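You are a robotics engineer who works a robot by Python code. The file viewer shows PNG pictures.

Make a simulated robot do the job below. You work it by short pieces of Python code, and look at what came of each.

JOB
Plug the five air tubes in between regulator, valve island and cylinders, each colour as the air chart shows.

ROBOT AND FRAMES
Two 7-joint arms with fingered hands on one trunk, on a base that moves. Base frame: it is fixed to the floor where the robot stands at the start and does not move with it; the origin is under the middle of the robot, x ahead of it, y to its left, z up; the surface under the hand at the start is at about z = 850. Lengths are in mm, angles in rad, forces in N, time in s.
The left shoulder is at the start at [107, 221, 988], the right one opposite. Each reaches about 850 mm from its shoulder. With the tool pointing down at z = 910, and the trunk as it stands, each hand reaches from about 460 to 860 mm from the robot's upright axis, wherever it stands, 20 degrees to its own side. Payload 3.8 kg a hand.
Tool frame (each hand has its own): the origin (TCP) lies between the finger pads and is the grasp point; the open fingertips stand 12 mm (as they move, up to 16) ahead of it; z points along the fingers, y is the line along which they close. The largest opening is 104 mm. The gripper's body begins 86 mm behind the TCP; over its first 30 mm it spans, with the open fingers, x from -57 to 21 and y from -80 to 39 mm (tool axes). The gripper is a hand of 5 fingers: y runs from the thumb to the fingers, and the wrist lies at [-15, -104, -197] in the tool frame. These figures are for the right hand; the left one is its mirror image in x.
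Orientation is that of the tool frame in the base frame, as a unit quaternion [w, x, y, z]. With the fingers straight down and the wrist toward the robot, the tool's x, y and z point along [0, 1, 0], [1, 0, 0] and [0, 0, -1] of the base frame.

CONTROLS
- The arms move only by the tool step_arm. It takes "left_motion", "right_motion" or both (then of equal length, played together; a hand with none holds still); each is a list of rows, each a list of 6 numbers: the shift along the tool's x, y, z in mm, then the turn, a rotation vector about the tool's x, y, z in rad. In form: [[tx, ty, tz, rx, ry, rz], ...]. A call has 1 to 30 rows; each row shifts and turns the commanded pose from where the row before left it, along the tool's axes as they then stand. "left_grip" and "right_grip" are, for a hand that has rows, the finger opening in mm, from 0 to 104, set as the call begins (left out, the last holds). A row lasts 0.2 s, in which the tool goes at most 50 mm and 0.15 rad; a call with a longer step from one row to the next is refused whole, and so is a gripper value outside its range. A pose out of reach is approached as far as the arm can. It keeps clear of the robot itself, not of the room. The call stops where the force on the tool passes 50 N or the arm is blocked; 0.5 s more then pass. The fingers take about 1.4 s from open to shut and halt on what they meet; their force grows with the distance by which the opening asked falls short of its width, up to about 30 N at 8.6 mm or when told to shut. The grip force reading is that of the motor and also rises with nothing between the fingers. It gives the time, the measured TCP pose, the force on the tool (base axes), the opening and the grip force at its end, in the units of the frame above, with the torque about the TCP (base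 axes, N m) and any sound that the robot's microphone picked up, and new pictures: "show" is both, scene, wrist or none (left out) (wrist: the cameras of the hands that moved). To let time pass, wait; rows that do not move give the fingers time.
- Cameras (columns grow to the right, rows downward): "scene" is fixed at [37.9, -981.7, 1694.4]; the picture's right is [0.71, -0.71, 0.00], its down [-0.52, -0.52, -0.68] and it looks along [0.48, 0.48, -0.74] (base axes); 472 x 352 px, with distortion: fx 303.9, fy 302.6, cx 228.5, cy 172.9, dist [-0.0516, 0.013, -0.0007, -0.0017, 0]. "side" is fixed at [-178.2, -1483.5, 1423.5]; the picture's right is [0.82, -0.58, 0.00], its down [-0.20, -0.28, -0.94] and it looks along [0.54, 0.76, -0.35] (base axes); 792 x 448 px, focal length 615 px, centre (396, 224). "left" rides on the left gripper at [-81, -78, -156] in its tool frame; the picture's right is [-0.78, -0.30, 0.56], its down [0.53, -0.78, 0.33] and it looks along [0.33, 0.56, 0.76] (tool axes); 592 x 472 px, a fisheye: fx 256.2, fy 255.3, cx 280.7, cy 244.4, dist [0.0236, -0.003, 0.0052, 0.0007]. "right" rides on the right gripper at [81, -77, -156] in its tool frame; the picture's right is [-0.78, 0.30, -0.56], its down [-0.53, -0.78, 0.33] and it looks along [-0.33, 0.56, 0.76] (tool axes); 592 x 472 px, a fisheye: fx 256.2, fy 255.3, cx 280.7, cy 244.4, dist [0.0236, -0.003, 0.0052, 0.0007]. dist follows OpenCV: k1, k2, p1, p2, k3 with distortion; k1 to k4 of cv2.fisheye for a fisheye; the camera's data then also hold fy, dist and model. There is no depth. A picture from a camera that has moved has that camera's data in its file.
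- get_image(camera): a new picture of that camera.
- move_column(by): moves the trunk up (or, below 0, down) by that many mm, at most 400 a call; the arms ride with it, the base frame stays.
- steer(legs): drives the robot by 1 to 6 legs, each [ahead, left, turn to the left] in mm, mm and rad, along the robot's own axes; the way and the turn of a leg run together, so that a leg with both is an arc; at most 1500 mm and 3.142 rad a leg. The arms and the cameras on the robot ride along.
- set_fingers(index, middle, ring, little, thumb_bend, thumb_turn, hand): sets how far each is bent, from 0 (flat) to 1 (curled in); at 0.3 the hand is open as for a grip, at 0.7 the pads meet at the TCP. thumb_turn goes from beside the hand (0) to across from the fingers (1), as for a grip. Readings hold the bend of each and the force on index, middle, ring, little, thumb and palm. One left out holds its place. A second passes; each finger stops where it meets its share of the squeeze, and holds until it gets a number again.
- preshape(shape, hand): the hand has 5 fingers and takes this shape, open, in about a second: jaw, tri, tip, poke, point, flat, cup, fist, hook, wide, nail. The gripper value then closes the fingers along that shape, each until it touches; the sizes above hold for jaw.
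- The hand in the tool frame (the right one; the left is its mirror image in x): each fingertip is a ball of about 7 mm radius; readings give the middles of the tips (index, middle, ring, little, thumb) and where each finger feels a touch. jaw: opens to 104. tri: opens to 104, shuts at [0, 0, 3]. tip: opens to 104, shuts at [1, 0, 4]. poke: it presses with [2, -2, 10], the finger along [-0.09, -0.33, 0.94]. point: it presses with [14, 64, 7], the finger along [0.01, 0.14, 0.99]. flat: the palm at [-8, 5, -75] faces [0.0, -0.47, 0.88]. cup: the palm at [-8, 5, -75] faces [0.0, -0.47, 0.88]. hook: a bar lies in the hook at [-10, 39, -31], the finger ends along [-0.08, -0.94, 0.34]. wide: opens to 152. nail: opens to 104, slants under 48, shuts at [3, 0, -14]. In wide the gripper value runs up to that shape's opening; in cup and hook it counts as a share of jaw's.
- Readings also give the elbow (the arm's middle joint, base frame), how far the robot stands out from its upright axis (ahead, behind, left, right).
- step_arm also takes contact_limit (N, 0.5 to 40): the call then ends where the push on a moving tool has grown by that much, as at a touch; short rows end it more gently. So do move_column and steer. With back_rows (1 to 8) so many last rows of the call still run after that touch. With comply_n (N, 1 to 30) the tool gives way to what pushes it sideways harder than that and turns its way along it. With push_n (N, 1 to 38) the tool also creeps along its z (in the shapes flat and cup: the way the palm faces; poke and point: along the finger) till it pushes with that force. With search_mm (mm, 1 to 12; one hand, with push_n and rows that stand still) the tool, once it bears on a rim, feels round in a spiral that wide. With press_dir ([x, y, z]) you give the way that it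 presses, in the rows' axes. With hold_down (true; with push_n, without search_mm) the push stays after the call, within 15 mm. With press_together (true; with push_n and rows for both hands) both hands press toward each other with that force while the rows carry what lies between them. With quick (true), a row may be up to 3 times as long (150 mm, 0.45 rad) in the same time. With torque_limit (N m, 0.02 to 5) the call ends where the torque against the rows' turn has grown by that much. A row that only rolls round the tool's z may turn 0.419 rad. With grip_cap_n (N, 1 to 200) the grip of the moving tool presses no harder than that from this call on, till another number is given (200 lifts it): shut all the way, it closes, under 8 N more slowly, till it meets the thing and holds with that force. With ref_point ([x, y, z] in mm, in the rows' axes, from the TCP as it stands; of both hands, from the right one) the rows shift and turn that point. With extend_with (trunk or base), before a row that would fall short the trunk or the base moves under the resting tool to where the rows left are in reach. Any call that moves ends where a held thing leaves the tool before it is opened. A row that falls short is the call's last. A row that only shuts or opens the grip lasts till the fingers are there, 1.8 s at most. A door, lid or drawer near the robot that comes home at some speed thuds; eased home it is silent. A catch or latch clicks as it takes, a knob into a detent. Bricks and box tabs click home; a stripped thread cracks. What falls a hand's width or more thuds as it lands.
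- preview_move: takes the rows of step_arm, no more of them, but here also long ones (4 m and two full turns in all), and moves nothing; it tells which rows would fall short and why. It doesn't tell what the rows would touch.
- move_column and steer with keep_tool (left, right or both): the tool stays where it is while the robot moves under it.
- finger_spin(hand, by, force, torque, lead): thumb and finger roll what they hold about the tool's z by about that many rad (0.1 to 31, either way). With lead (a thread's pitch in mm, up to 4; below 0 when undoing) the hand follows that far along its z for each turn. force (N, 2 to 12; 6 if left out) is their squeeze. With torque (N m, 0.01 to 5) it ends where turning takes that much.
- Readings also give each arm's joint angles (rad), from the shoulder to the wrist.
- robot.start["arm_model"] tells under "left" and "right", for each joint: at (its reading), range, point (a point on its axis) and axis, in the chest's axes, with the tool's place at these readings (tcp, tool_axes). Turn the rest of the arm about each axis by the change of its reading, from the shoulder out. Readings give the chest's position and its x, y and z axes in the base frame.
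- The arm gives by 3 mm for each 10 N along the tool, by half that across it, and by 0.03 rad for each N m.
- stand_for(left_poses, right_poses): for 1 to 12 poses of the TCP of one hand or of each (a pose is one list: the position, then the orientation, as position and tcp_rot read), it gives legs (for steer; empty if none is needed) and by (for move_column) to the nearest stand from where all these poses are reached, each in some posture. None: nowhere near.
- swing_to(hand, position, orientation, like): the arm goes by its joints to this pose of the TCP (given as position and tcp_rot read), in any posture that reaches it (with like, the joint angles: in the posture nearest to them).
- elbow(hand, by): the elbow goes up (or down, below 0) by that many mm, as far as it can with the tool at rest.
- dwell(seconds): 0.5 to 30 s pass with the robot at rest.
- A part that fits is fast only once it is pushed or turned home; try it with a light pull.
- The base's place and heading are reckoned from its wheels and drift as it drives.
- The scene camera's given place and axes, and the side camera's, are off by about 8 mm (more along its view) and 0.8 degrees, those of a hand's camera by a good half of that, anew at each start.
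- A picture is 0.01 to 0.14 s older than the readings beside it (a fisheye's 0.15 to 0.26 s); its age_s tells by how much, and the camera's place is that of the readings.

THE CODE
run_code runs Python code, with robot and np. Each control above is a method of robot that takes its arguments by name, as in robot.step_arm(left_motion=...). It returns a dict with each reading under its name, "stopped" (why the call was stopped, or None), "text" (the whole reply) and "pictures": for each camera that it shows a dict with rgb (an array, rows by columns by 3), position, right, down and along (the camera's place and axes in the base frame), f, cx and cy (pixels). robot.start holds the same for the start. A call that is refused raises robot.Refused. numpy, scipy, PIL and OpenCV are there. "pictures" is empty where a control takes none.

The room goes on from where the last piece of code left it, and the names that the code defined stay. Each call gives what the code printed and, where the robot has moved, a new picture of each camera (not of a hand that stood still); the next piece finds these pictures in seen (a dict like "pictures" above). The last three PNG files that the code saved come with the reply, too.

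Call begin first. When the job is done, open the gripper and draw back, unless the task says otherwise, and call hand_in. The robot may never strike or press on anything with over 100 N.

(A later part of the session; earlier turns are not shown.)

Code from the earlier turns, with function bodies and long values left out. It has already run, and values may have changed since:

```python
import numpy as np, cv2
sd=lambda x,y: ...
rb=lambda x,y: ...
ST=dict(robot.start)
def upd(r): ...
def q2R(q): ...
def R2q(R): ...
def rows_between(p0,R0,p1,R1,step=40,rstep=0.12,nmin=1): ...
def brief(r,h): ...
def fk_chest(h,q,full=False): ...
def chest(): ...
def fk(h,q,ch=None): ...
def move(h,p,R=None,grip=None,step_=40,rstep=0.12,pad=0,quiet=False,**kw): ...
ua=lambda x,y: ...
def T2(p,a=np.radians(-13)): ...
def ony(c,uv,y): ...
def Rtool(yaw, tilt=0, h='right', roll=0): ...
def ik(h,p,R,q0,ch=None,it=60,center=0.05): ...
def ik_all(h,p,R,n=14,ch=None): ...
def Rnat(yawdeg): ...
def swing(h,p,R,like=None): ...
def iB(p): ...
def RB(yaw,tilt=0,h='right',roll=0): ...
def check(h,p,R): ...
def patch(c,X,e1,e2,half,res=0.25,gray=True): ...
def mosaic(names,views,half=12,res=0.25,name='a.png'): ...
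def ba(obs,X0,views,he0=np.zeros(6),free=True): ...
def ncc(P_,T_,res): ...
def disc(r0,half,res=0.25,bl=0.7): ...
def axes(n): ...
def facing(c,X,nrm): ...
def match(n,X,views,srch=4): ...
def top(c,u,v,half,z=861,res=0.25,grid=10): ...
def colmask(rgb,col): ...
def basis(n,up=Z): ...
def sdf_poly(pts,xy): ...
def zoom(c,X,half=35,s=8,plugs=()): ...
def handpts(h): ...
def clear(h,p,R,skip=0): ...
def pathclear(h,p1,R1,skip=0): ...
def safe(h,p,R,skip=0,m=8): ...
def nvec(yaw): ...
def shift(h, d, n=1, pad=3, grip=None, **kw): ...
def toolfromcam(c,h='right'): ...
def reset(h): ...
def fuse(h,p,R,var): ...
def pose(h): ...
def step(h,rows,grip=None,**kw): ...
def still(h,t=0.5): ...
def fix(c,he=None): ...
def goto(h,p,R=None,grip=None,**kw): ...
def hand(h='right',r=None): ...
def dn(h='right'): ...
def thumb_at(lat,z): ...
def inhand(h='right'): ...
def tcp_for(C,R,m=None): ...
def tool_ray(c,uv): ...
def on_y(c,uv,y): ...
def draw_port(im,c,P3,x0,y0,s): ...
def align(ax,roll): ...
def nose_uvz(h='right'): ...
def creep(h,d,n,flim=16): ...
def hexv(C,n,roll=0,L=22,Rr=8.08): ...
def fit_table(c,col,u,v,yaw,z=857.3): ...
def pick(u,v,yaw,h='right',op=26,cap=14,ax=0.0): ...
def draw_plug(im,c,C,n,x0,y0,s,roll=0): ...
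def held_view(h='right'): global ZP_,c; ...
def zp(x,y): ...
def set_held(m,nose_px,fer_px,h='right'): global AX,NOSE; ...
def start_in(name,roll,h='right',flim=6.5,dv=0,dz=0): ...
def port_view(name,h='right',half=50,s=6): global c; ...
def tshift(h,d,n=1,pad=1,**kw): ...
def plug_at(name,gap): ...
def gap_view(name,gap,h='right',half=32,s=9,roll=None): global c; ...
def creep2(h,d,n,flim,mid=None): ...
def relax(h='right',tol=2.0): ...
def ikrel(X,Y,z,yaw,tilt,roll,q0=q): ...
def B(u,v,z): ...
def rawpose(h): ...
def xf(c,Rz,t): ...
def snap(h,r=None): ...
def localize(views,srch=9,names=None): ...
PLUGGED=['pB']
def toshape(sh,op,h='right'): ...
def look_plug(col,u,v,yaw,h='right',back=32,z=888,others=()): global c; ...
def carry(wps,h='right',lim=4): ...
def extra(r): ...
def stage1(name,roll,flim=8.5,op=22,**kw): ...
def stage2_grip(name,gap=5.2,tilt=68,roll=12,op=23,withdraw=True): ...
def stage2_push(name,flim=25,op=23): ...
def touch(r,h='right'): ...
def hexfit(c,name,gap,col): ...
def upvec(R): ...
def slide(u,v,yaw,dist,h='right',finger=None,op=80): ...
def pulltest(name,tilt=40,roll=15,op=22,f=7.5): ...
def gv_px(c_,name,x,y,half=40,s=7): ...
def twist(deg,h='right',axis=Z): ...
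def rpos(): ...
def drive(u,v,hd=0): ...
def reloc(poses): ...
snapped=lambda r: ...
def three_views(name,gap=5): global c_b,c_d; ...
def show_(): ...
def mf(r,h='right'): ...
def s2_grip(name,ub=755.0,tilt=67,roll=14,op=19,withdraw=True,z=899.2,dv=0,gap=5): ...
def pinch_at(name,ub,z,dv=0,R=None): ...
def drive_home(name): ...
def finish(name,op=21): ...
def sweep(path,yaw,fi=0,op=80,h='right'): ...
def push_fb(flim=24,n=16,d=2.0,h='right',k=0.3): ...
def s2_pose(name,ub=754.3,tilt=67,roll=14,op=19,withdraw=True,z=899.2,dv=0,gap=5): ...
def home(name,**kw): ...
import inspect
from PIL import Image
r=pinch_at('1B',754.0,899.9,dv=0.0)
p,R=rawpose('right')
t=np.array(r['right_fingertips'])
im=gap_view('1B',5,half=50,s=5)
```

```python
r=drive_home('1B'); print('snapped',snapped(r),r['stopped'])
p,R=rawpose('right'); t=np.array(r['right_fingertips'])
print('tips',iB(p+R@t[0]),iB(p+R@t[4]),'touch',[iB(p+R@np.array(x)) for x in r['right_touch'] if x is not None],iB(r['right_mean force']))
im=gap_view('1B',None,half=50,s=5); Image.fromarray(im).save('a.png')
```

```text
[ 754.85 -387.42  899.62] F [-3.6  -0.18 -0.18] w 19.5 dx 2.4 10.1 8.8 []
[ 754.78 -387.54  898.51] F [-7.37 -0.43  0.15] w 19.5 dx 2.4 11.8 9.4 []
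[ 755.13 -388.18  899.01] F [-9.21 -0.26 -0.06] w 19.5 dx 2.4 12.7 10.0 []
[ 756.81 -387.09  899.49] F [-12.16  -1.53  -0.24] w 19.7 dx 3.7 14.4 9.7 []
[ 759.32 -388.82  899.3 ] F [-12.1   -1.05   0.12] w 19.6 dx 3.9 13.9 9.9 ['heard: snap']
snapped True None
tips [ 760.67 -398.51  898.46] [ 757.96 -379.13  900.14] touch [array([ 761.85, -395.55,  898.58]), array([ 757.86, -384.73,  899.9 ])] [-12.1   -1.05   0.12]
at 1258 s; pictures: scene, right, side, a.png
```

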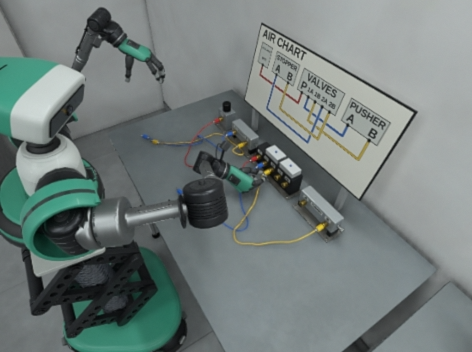

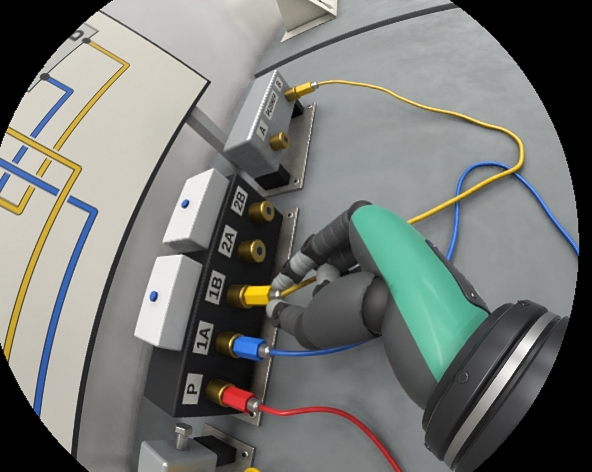

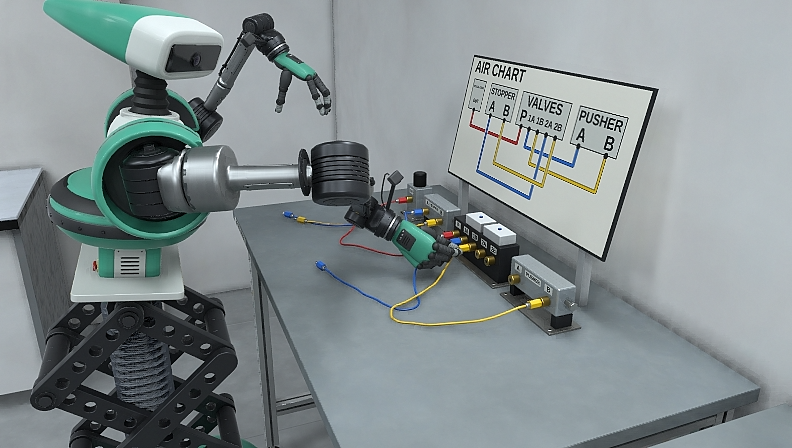

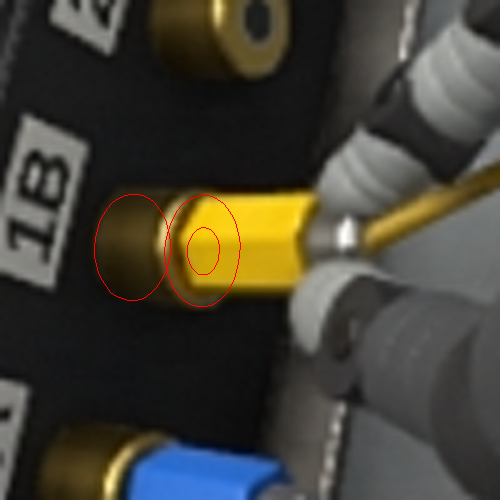

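```python
im=finish('1B'); Image.fromarray(im).save('a.png'); print(PLUGGED)
```

```text
relax [-3.78 -1.05 -0.27]
relax [-0.82  0.8  -0.43]
goto t 1266.0 uvz [ 771.63 -401.64  934.52] err [0.41 0.01 0.23] rerr 0.002 F [0.1  0.31 0.22] op 18.9 stop: None
goto t 1268.7 uvz [ 771.   -388.59  901.6 ] err [-0.23 -0.05 -0.25] rerr 0.001 F [0.01 0.08 0.38] op 18.9 stop: None
op 8.8 gf 15.8 ff [10.1, 0.0, 0.0, 0.1, 11.8, 0.0] tips [1.0, 10.1, 4.9] [-9.3, -2.0, -58.7] [-0.6, -13.2, 2.5] F [-1.05  1.32 -0.02]
    right_touch: [[3.7, 6.2, 1.8], -, -, -, [1.8, -9.1, -0.1]]
    stops so far: 1
[ 773.16 -385.59  897.82] F [1.74 3.39 0.21] op 8.5 [ 1.  10.1  4.9] [  1.  -12.4   2.4] 13.0 14.0 []
[ 772.49 -385.49  898.53] F [ 4.61  3.89 -0.54] op 8.2 [ 1.  10.1  4.9] [  1.7 -12.1   1.4] 12.3 13.6 []
[ 771.71 -384.15  897.44] F [ 6.7   3.75 -0.36] op 8.2 [1.1 8.4 4.1] [  2.2 -11.7   2.5] 12.6 13.2 []
relax [2.79 3.26 0.12]
relax [ 1.08  3.76 -0.21]
goto t 1282.4 uvz [ 734.2  -376.14  955.43] err [-0.8   0.24  0.43] rerr 0.003 F [ 0.02 -0.13 -0.04] op 21.4 stop: None
['pB', 'sB', 'P', 'sA', 'OUT', '1A', '1B']
at 1283 s; pictures: scene, right, side, a.png
```

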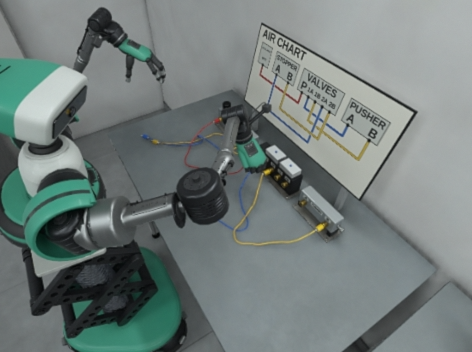

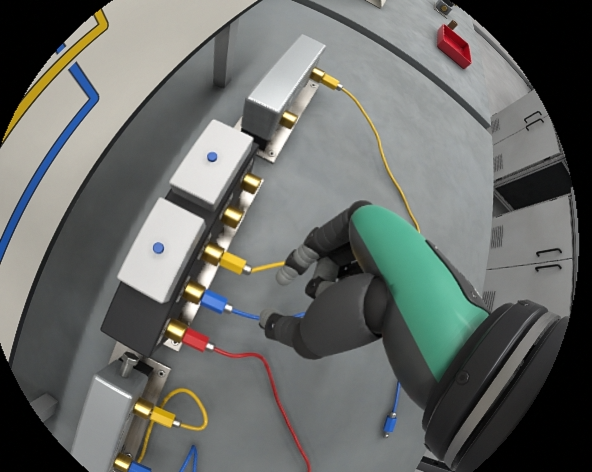

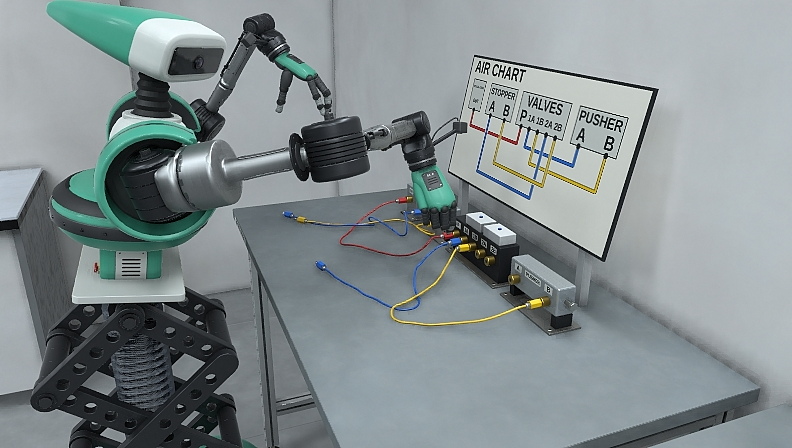

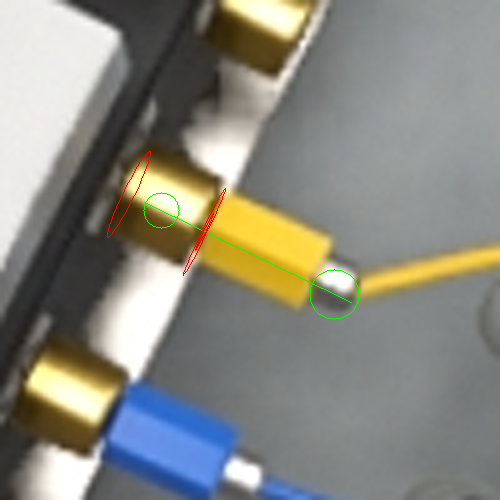

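```python
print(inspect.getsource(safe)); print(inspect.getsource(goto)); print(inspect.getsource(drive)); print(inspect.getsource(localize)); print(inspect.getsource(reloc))
R=RB(20,0); p=B(660,-350,960); safe('right',p,R); goto('right',p,R)
toshape('nail',27)
print(rpos())
for (u,v,z,yaw) in [(580,-320,940,60),(520,-300,920,90),(492,-303,888,102)]:
    try: safe('right',B(u,v,z),RB(yaw,0)); print('ok',u,v,z,yaw)
    except Exception as e: print('no',u,v,z,yaw,e)
```

```text
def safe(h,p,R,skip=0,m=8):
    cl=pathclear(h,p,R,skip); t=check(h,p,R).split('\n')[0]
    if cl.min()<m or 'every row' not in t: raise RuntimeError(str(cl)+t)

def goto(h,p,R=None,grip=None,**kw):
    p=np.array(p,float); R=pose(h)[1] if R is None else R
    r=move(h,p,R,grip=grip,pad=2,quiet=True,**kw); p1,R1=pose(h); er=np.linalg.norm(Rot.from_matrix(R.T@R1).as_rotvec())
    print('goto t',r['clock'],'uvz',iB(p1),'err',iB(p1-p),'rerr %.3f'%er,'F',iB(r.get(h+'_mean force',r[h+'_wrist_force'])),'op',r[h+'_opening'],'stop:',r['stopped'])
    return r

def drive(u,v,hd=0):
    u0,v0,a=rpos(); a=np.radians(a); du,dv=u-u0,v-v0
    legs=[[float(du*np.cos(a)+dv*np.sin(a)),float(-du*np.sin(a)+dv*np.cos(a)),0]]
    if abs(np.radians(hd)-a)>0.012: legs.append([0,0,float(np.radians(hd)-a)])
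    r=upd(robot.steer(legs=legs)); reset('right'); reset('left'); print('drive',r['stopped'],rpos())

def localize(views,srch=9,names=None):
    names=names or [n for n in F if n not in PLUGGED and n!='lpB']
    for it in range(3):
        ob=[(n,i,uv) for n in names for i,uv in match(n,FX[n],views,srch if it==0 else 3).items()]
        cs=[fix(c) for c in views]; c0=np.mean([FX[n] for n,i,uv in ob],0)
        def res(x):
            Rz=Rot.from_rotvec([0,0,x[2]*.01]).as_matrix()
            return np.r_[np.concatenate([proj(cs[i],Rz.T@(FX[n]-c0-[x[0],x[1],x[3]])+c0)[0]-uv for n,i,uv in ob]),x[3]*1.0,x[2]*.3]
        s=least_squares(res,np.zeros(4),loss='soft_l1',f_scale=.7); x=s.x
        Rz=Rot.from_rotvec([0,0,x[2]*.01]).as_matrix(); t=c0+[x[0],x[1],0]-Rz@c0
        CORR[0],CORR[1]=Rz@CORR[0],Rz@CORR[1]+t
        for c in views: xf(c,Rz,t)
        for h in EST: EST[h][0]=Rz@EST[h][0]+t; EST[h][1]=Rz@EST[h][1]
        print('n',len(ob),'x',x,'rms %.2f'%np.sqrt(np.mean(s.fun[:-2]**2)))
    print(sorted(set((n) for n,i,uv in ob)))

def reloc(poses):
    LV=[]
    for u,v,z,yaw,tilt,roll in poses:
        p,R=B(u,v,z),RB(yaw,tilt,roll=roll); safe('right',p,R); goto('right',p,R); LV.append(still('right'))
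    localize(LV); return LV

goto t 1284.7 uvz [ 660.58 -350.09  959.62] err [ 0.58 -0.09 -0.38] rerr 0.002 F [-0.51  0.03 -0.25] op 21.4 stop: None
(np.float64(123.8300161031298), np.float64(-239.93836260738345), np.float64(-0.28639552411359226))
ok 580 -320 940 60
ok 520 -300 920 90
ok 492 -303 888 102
at 1289 s; pictures: scene, right, side
```

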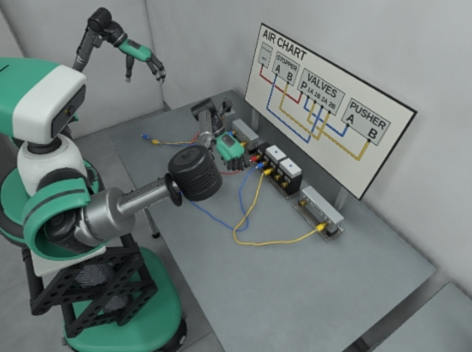

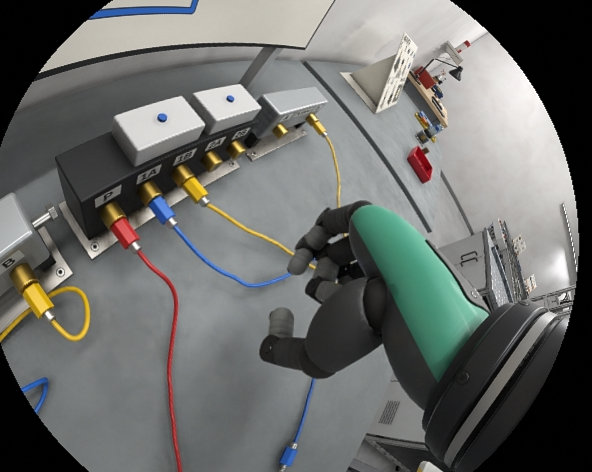

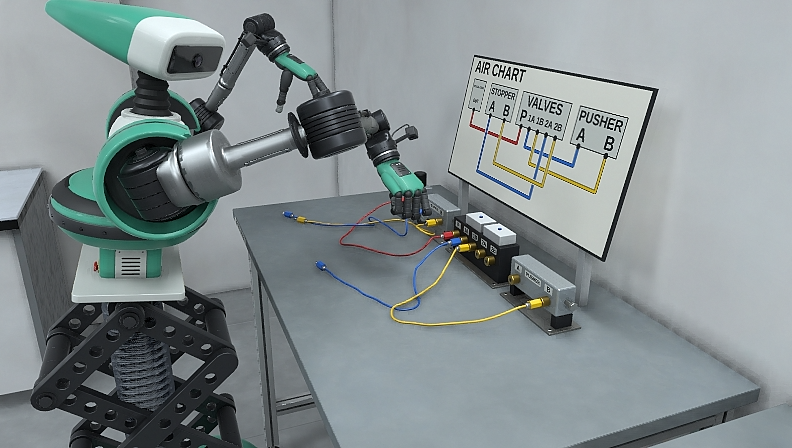

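```python
for (u,v,z,yaw) in [(580,-320,940,60),(520,-300,920,90)]:
    safe('right',B(u,v,z),RB(yaw,0)); goto('right',B(u,v,z),RB(yaw,0)); print(ST['right_joint angles'],ST['right_elbow'])
fs,im=look_plug('b',485,-272,102); Image.fromarray(im).save('a.png')
```

```text
goto t 1290.3 uvz [ 579.89 -319.89  940.14] err [-0.11  0.11  0.14] rerr 0.002 F [-0.08  0.05  0.13] op 26.8 stop: None
[2.147, 0.538, -1.957, 2.119, -1.915, 1.559, -1.054] [271.5, -667.6, 1235.0]
goto t 1292.0 uvz [ 519.65 -299.83  919.83] err [-0.35  0.17 -0.17] rerr 0.001 F [0.22 0.02 0.01] op 26.8 stop: None
[2.182, 0.674, -2.016, 2.403, -2.11, 1.319, -1.316] [244.5, -699.1, 1228.9]
goto t 1293.0 uvz [ 491.24 -303.07  888.  ] err [-0.41  0.23  0.  ] rerr 0.001 F [-0.3   0.24 -0.22] op 26.8 stop: None
plug [ 484.2  -272.    102.27]
[2.135, 0.752, -2.11, 2.501, -2.283, 1.197, -1.421] [227.9, -716.5, 1208.8]
at 1294 s; pictures: scene, right, side, a.png
```

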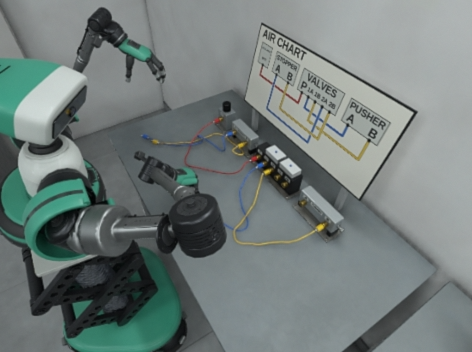

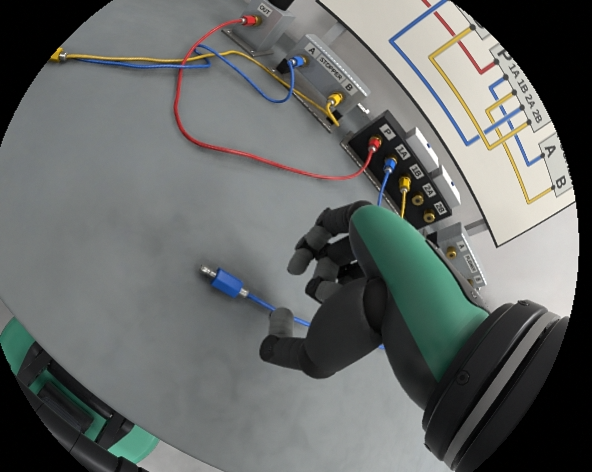

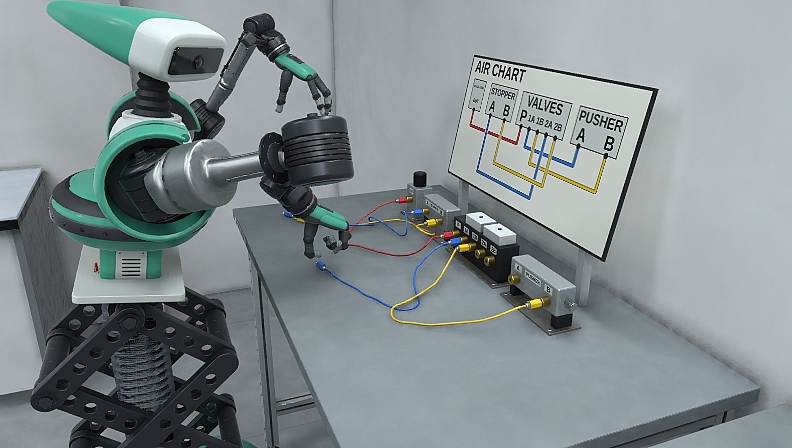

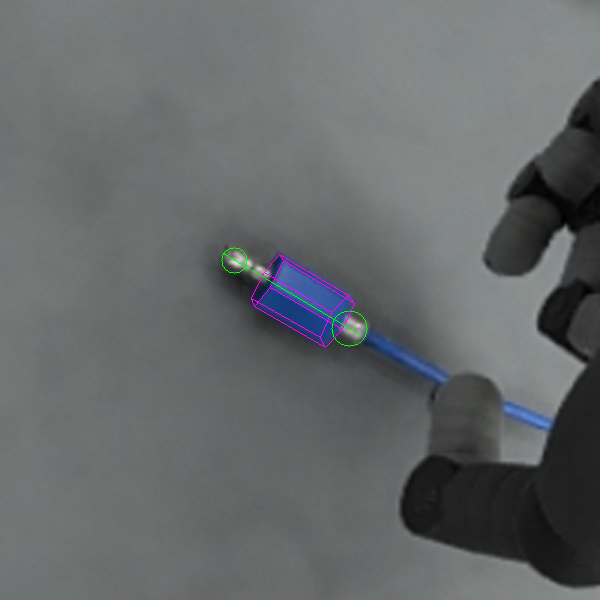

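```python
r=pick(*fs[0],op=25)
im,m=held_view(); Image.fromarray(im).save('a.png')
```

```text
goto t 1294.8 uvz [ 484.68 -274.7   864.  ] err [-0.12  0.04  0.  ] rerr 0.000 F [-0.17  0.19  0.18] op 25.9 stop: None
goto t 1297.2 uvz [ 486.96 -274.48  843.5 ] err [2.16 0.26 3.5 ] rerr 0.000 F [0.17 0.14 0.8 ] op 25.8 stop: stopped in row 10 (right hand): the force on the tool changed by as much as was asked; the commanded pose now lies on the row's line, as far along as the tool got
op 11.7 gf 5.1 ff [6.3, 0.1, 0.0, 0.0, 5.7, 0.0] tips [3.4, 12.1, -13.5] [-8.1, -3.9, -55.7] [3.4, -14.6, -14.9] F [ 0.51 -0.3   2.95]
    right_touch: [[4.4, 9.1, -13.5], -, -, -, [3.8, -8.8, -13.0]]
    stops so far: 1
op 8.5 gf 14.2 ff [11.3, 0.0, 0.1, 0.1, 11.3, 0.1] tips [3.7, 9.3, -14.6] [-7.6, -1.5, -58.6] [3.3, -13.9, -15.2] F [0.   0.08 0.03]
    right_touch: [[3.5, 5.6, -14.8], -, -, -, [3.3, -9.1, -13.5]]
    stops so far: 1
tips mid [  3.5  -2.3 -14.9] dx 0.40000000000000036
at 1304 s; pictures: scene, right, side, a.png
```

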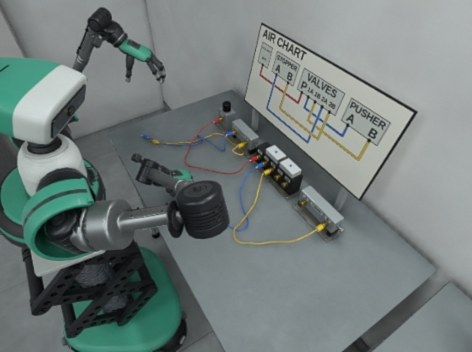

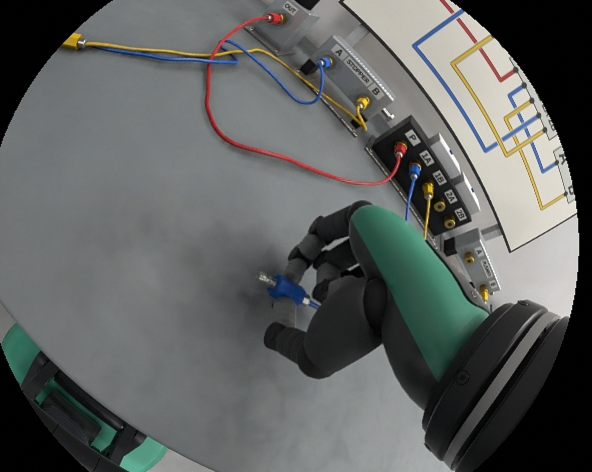

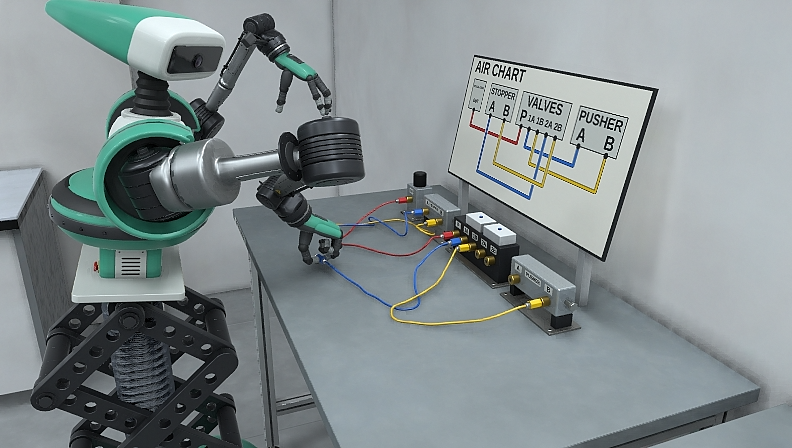

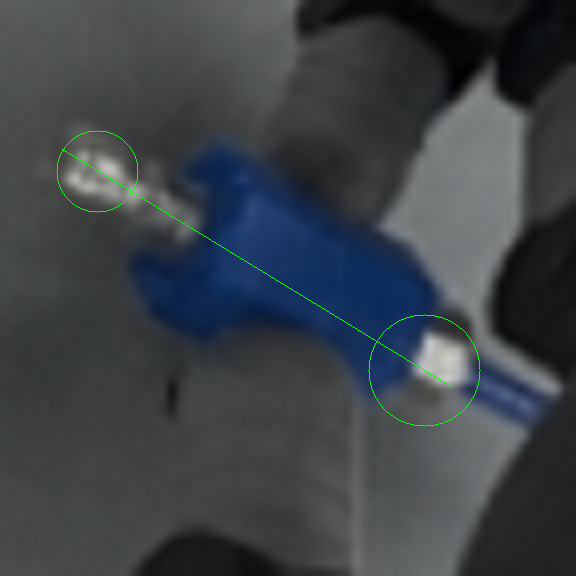

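```python
ok=carry([(490,-200,905,100),(500,-150,950,90)]); print(ok)
```

```text
goto t 1308.0 uvz [ 490.12 -202.17  890.93] err [-0.37  0.59 -0.07] rerr 0.002 F [-0.32 -0.08 -0.36] op 8.3 stop: None
goto t 1311.2 uvz [ 500.12 -152.77  936.1 ] err [0.12 0.03 0.1 ] rerr 0.002 F [ 0.1  -0.32 -0.17] op 8.3 stop: None
op 8.3 gf 13.9 ff [11.6, 0.0, 0.0, 0.0, 11.7, 0.1] tips [2.8, 10.5, -13.9] [-7.6, -1.5, -58.6] [3.3, -13.9, -15.2] F [ 0.1  -0.32 -0.17]
    right_touch: [[2.8, 5.6, -14.7], -, -, -, [2.5, -9.1, -13.7]]
    stops so far: 1
[2.047, 0.154, -1.785, 2.077, -1.984, 1.497, -1.182] [330.8, -569.5, 1223.2]
True
at 1311 s; pictures: scene, right, side
```

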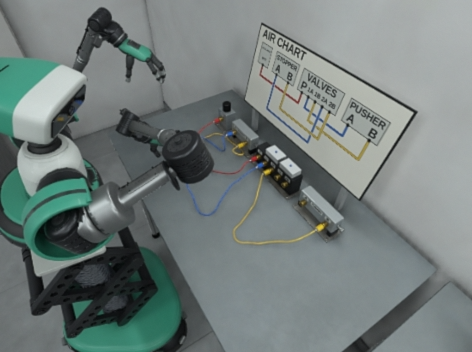

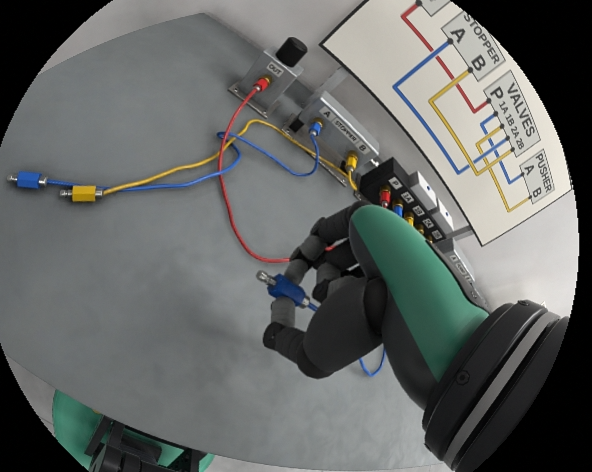

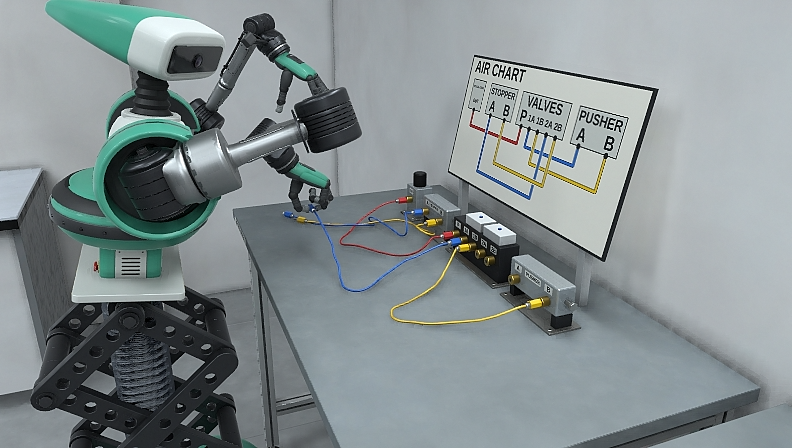

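```python
ok=carry([(490,-250,1020,55),(520,-390,1010,20)]); print(ok)
```

```text
goto t 1316.8 uvz [ 488.27 -251.98 1005.38] err [-0.12  0.31 -0.62] rerr 0.002 F [-0.5  -0.04  0.05] op 8.3 stop: None
goto t 1323.0 uvz [ 517.49 -391.2   996.05] err [ 0.12 -0.25  0.05] rerr 0.003 F [ 0.13  0.36 -0.13] op 8.3 stop: None
op 8.3 gf 13.9 ff [11.9, 0.0, 0.0, 0.0, 11.8, 0.0] tips [2.8, 10.5, -13.9] [-7.6, -1.5, -58.6] [1.5, -13.9, -14.9] F [ 0.13  0.36 -0.13]
    right_touch: [[3.4, 5.8, -13.5], -, -, -, [2.9, -9.2, -14.3]]
    stops so far: 1
[2.445, 0.576, -2.053, 2.185, -1.421, 1.777, -0.524] [229.7, -672.2, 1296.5]
True
at 1323 s; pictures: scene, right, side
```

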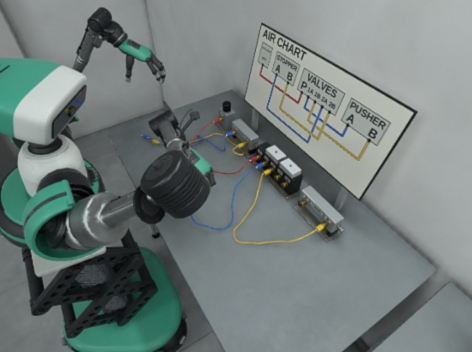

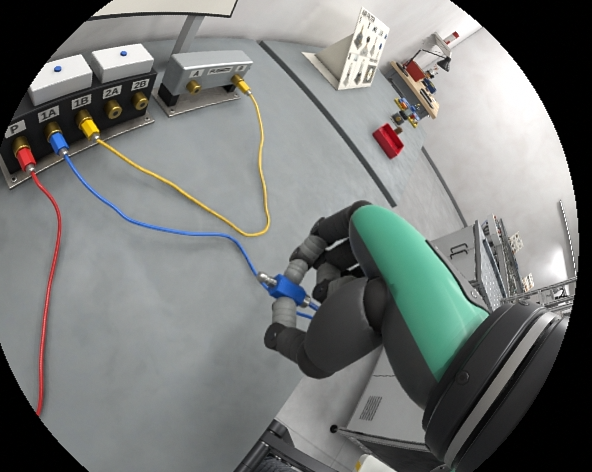

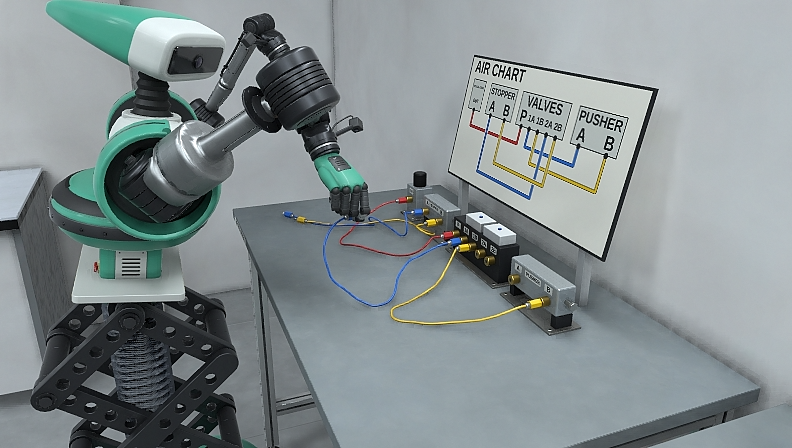

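```python
ok=carry([(590,-510,970,5,10),(680,-560,920,0,22),(735,-560.4,900.5,0,22)]); print(ok)
im,m=held_view(); Image.fromarray(im).save('a.png'); Image.fromarray(port_view('pA')).save('b.png')
```

```text
goto t 1329.4 uvz [ 586.39 -508.55  956.59] err [-0.6  -0.73  0.38] rerr 0.002 F [-0.08 -0.24 -0.13] op 8.1 stop: None
goto t 1334.4 uvz [ 676.46 -555.14  906.88] err [-0.74 -0.38 -0.14] rerr 0.003 F [-0.28  0.01 -0.6 ] op 8.1 stop: None
goto t 1337.3 uvz [ 731.59 -555.12  887.11] err [-0.61  0.04 -0.41] rerr 0.002 F [ 0.02  0.07 -0.09] op 8.1 stop: None
op 8.1 gf 13.8 ff [11.8, 0.0, 0.0, 0.1, 11.8, 0.0] tips [2.8, 10.5, -13.9] [-7.6, -1.5, -58.6] [1.6, -14.4, -15.1] F [ 0.02  0.07 -0.09]
    right_touch: [[3.3, 6.3, -13.8], -, -, -, [3.3, -8.8, -13.8]]
    stops so far: 1
[2.009, 0.686, -2.126, 1.199, -1.47, 1.419, -1.119] [254.8, -708.3, 1181.0]
True
tips mid [  2.2   -1.95 -14.5 ] dx 1.1999999999999997
at 1338 s; pictures: scene, right, side, a.png, b.png
```

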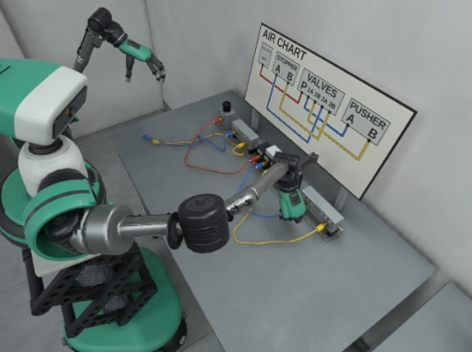

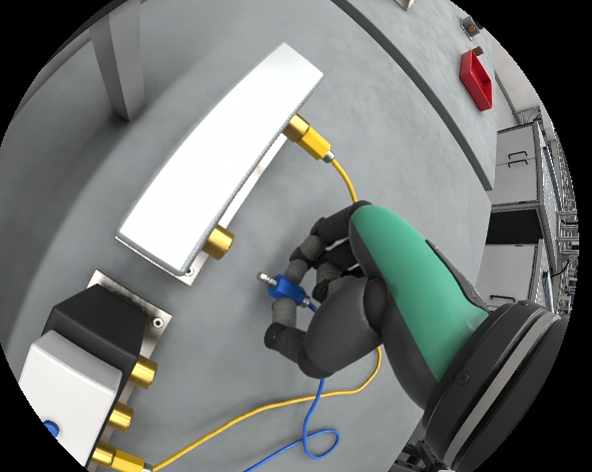

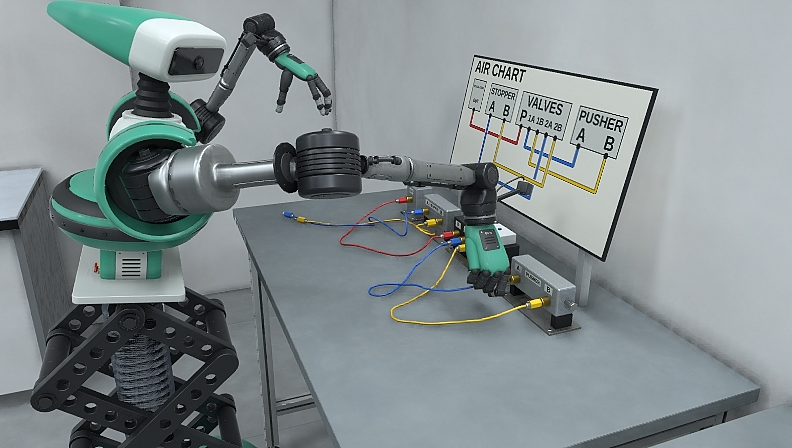

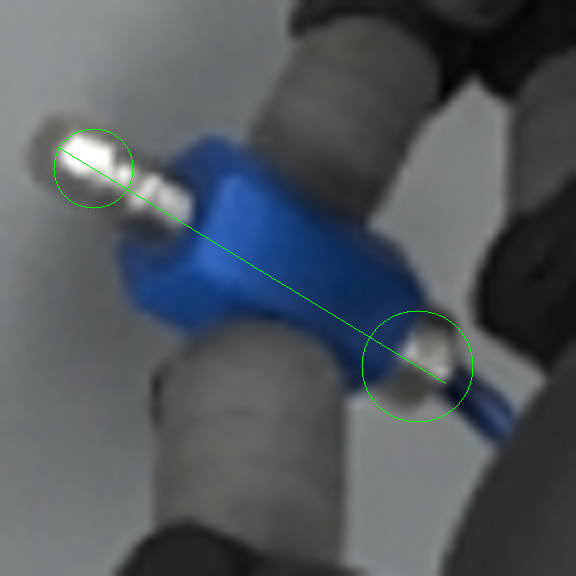

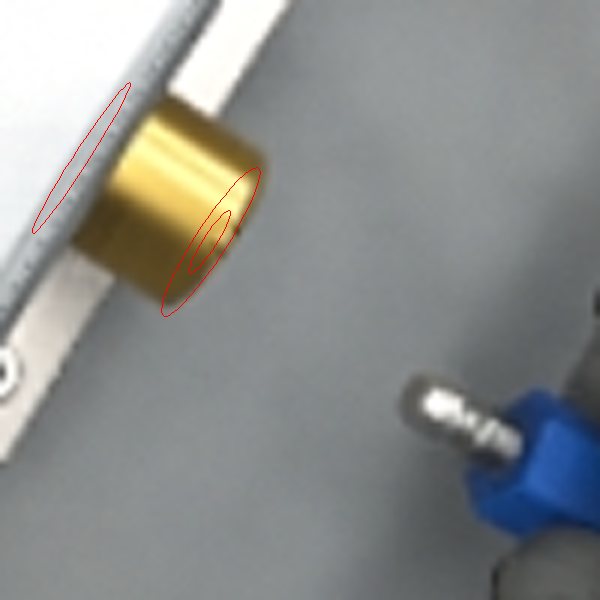

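```python
set_held(m,(72,156),(420,360))
ok,im=stage1('pA',22,op=20,dv=-1.2,dz=-0.2); print(ok); Image.fromarray(im).save('a.png')
```

```text
nose [ 25.22  -1.95 -14.39] [ 25.25  -1.99 -14.46] fer [-12.07  -1.95 -15.8 ] ax [ 1.   -0.    0.02]
goto t 1339.2 uvz [ 749.58 -557.86  885.55] err [-0.05 -0.03 -0.15] rerr 0.002 F [ 0.36  0.14 -0.36] op 8.1 stop: None
goto t 1340.4 uvz [ 755.36 -557.77  885.77] err [0.22 0.06 0.08] rerr 0.002 F [ 0.1   0.04 -0.14] op 8.1 stop: None
nose [ 780.55 -561.49  900.35]
[ 785.15 -562.75  900.21] F [-0.81 -0.05 -0.43] T [-0.02 -0.01  0.01] op 8.0 [2.8, 10.5, -13.9] [2.1, -13.7, -14.6] []
[ 787.99 -563.02  901.21] F [-2.65 -0.21 -0.28] T [ 0.02 -0.03 -0.04] op 8.0 [2.8, 10.5, -13.9] [1.6, -13.6, -15.1] []
[ 788.65 -562.81  899.1 ] F [-4.15  0.12 -0.37] T [ 0.01 -0.06  0.02] op 8.0 [2.8, 10.5, -13.9] [2.3, -12.5, -15.3] []
[ 789.73 -563.02  899.81] F [-3.37 -0.16 -0.43] T [-0.   -0.04 -0.05] op 8.0 [2.8, 10.5, -13.9] [2.3, -12.5, -15.3] []
[ 791.7  -562.72  900.6 ] F [-5.88  0.05  0.1 ] T [-0.   -0.08  0.  ] op 8.0 [2.8, 10.5, -13.9] [2.3, -12.5, -15.3] []
[ 792.12 -562.67  900.71] F [-6.6   0.58 -0.25] T [ 0.02 -0.11 -0.02] op 8.0 [2.8, 10.5, -13.9] [1.7, -13.8, -15.0] []
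[ 792.87 -562.81  899.01] F [-8.97  0.54  0.2 ] T [-0.   -0.16 -0.05] op 8.0 [2.8, 10.5, -13.9] [2.3, -13.1, -15.5] []
[ 791.28 -561.55  900.7 ] F [-2.61  0.43 -0.35] T [ 0.04 -0.02 -0.05] op 7.9 [2.8, 10.5, -13.9] [2.7, -14.4, -14.4] []
True
at 1352 s; pictures: scene, right, side, a.png
```

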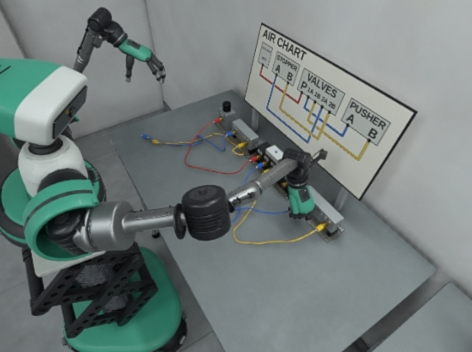

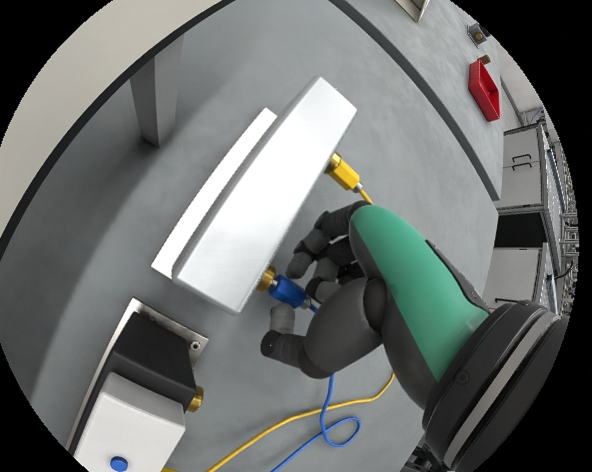

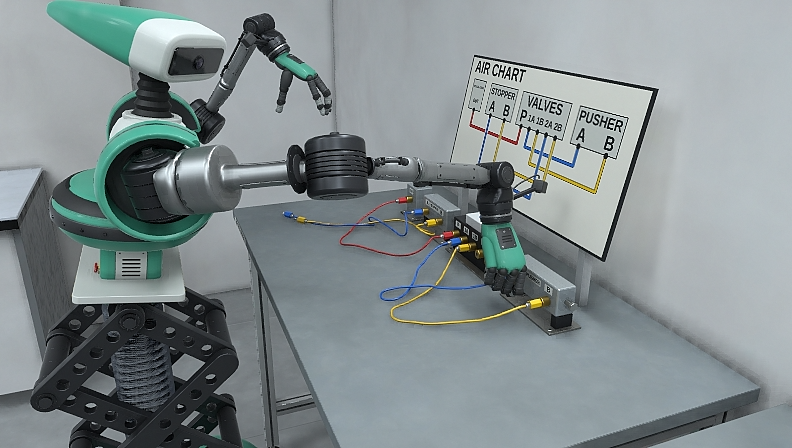

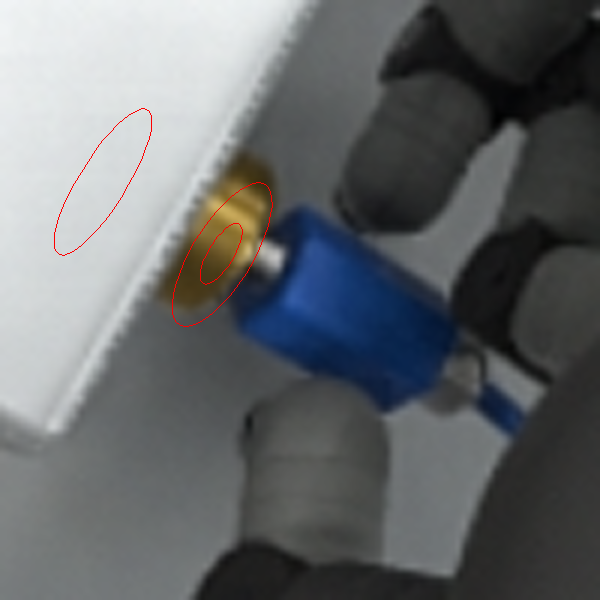

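```python
def touchinfo(r):
    p,R=rawpose('right'); t=np.array(r['right_fingertips'])
    print('tips',iB(p+R@t[0]),iB(p+R@t[4]),'touch',[iB(p+R@np.array(x)) for x in r['right_touch'] if x is not None],'F',iB(r['right_mean force']))
ok,im=s2_pose('pA',z=899.6,dv=-1.8); print(ok)
if ok:
    r=step('right',[[0]*6]*10,grip=0,grip_cap_n=10); hand('right',r); touchinfo(r); t=np.array(r['right_fingertips']); print('w',np.linalg.norm(t[0]-t[4]))
    im=np.hstack([im,gap_view('pA',5,half=50,s=5)])
Image.fromarray(im).save('a.png')
```

```text
goto t 1356.0 uvz [ 715.36 -560.71  970.  ] err [ 0.36 -0.3  -0.  ] rerr 0.002 F [ 0.1  -0.08  0.25] op 20.8 stop: None
goto t 1361.2 uvz [ 750.52 -570.27  926.89] err [-0.12  0.12 -0.12] rerr 0.002 F [0.32 0.05 0.05] op 17.1 stop: None
goto t 1362.4 uvz [ 750.59 -568.67  921.15] err [-0.04  0.26 -0.04] rerr 0.002 F [-0.04 -0.71 -0.15] op 17.1 stop: None
[1.937, 0.969, -2.21, 1.901, -2.787, 1.302, 0.372] [189.0, -755.5, 1159.0]
goto t 1364.7 uvz [ 750.28 -563.74  899.67] err [-0.35 -0.13 -0.17] rerr 0.002 F [ 0.38 -0.2  -0.23] op 17.1 stop: None
True
op 5.1 gf 5.0 ff [4.6, 0.0, 0.1, 0.1, 4.5, 0.0] tips [1.5, 7.4, 4.0] [-8.9, -3.5, -55.7] [-0.3, -11.5, 3.1] F [-0.43  0.25  0.16]
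    right_touch: [[1.8, 4.6, 5.2], -, -, -, [-0.6, -5.9, 3.0]]
    stops so far: 1
tips [ 753.01 -571.51  897.25] [ 751.46 -552.86  900.57] touch [array([ 754.23, -568.75,  897.75]), array([ 751.26, -558.24,  898.98])] F [-0.43  0.25  0.16]
w 19.006840873748587
at 1369 s; pictures: scene, right, side, a.png
```

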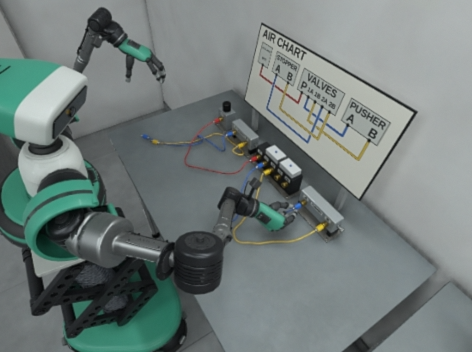

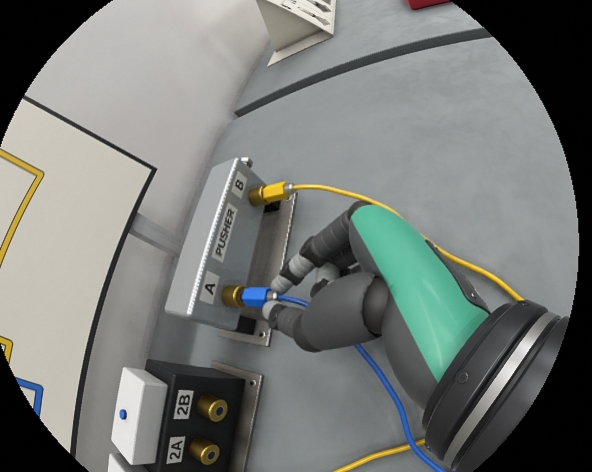

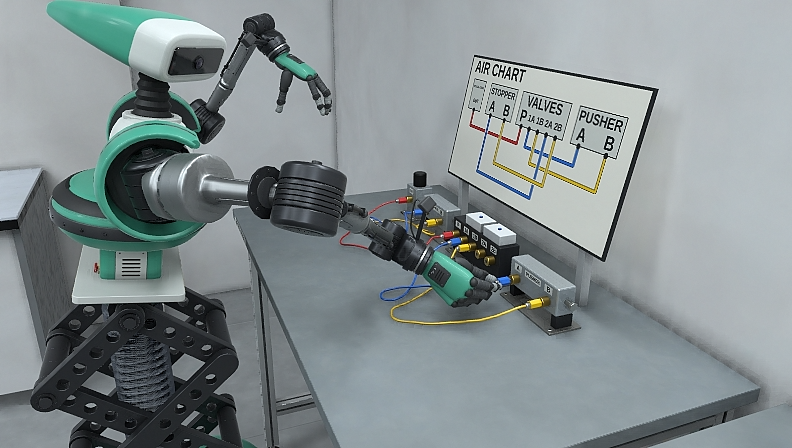

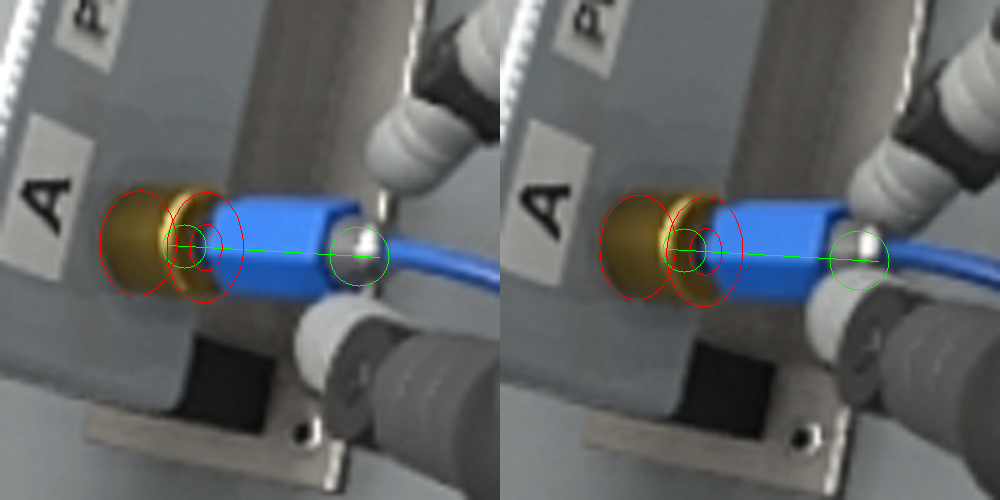

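```python
r=step('right',[[0]*6]*5,grip=0,grip_cap_n=10); hand('right',r); touchinfo(r); t=np.array(r['right_fingertips']); w=np.linalg.norm(t[0]-t[4]); print('w',w)
if w>17.5 and min(r['right_finger forces'][0],r['right_finger forces'][4])>6:
    r=drive_home('pA'); print('snapped',snapped(r),r['stopped']); touchinfo(r)
im=gap_view('pA',None,half=50,s=5); Image.fromarray(im).save('a.png')
```

```text
op 5.1 gf 4.8 ff [4.7, 0.1, 0.1, 0.0, 4.4, 0.0] tips [1.5, 7.4, 4.0] [-8.9, -3.5, -55.7] [-0.3, -11.5, 3.1] F [-0.93 -0.09  0.1 ]
    right_touch: [[2.4, 4.3, 5.3], -, -, -, [0.4, -6.1, 3.0]]
    stops so far: 1
tips [ 753.01 -571.51  897.25] [ 751.46 -552.86  900.57] touch [array([ 754.55, -568.59,  898.32]), array([ 751.64, -558.27,  899.92])] F [-0.93 -0.09  0.1 ]
w 19.006840873748587
at 1370 s; pictures: scene, side, a.png
```

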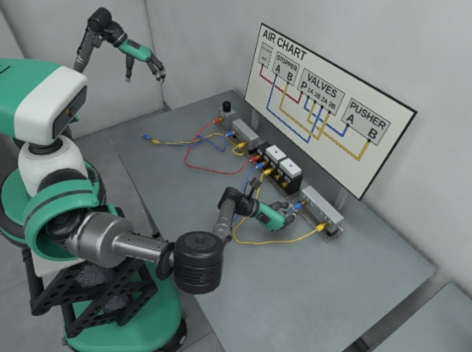

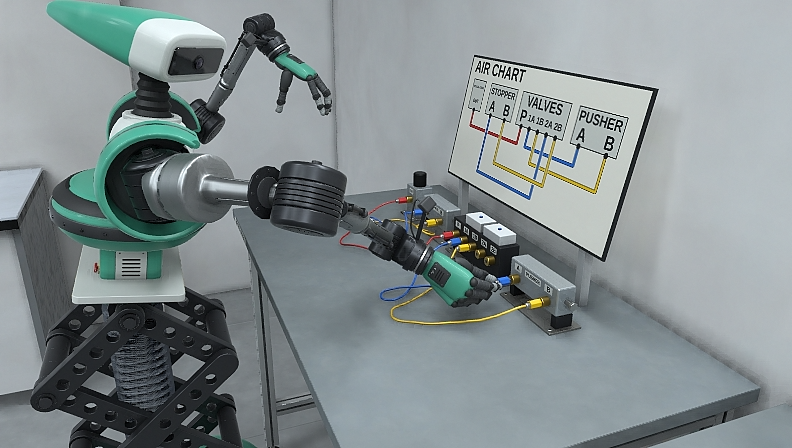

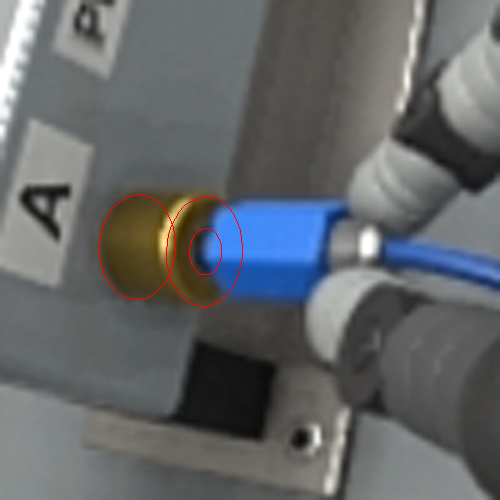

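```python
r=step('right',[[0]*6]*5,grip=18); reset('right'); still('right')
r=pinch_at('pA',755.0,900.0,dv=-2.0); touchinfo(r); t=np.array(r['right_fingertips']); w=np.linalg.norm(t[0]-t[4])
if w>17.5 and min(r['right_finger forces'][0],r['right_finger forces'][4])>6:
    r=drive_home('pA'); print('snapped',snapped(r),r['stopped']); touchinfo(r)
im=gap_view('pA',None,half=50,s=5); Image.fromarray(im).save('a.png')
```

```text
goto t 1373.5 uvz [ 751.14 -564.31  900.57] err [-0.19 -0.5   0.34] rerr 0.000 F [ 0.03  0.24 -0.08] op 15.7 stop: None
op 5.8 gf 5.3 ff [5.9, 0.0, 0.0, 0.0, 4.7, 0.0] tips [1.0, 9.6, 3.9] [-8.7, -3.6, -51.7] [0.0, -11.6, 3.3] F [-1.76 -0.14 -0.1 ]
    right_touch: [[1.1, 6.6, 7.1], -, -, -, [0.3, -5.7, 3.8]]
    stops so far: 1
w 21.23205124334434
tips [ 754.08 -574.15  897.79] [ 753.15 -553.43  902.3 ] touch [array([ 757.07, -570.97,  897.41]), array([ 753.73, -559.17,  900.94])] F [-1.76 -0.14 -0.1 ]
at 1377 s; pictures: scene, side, a.png
```

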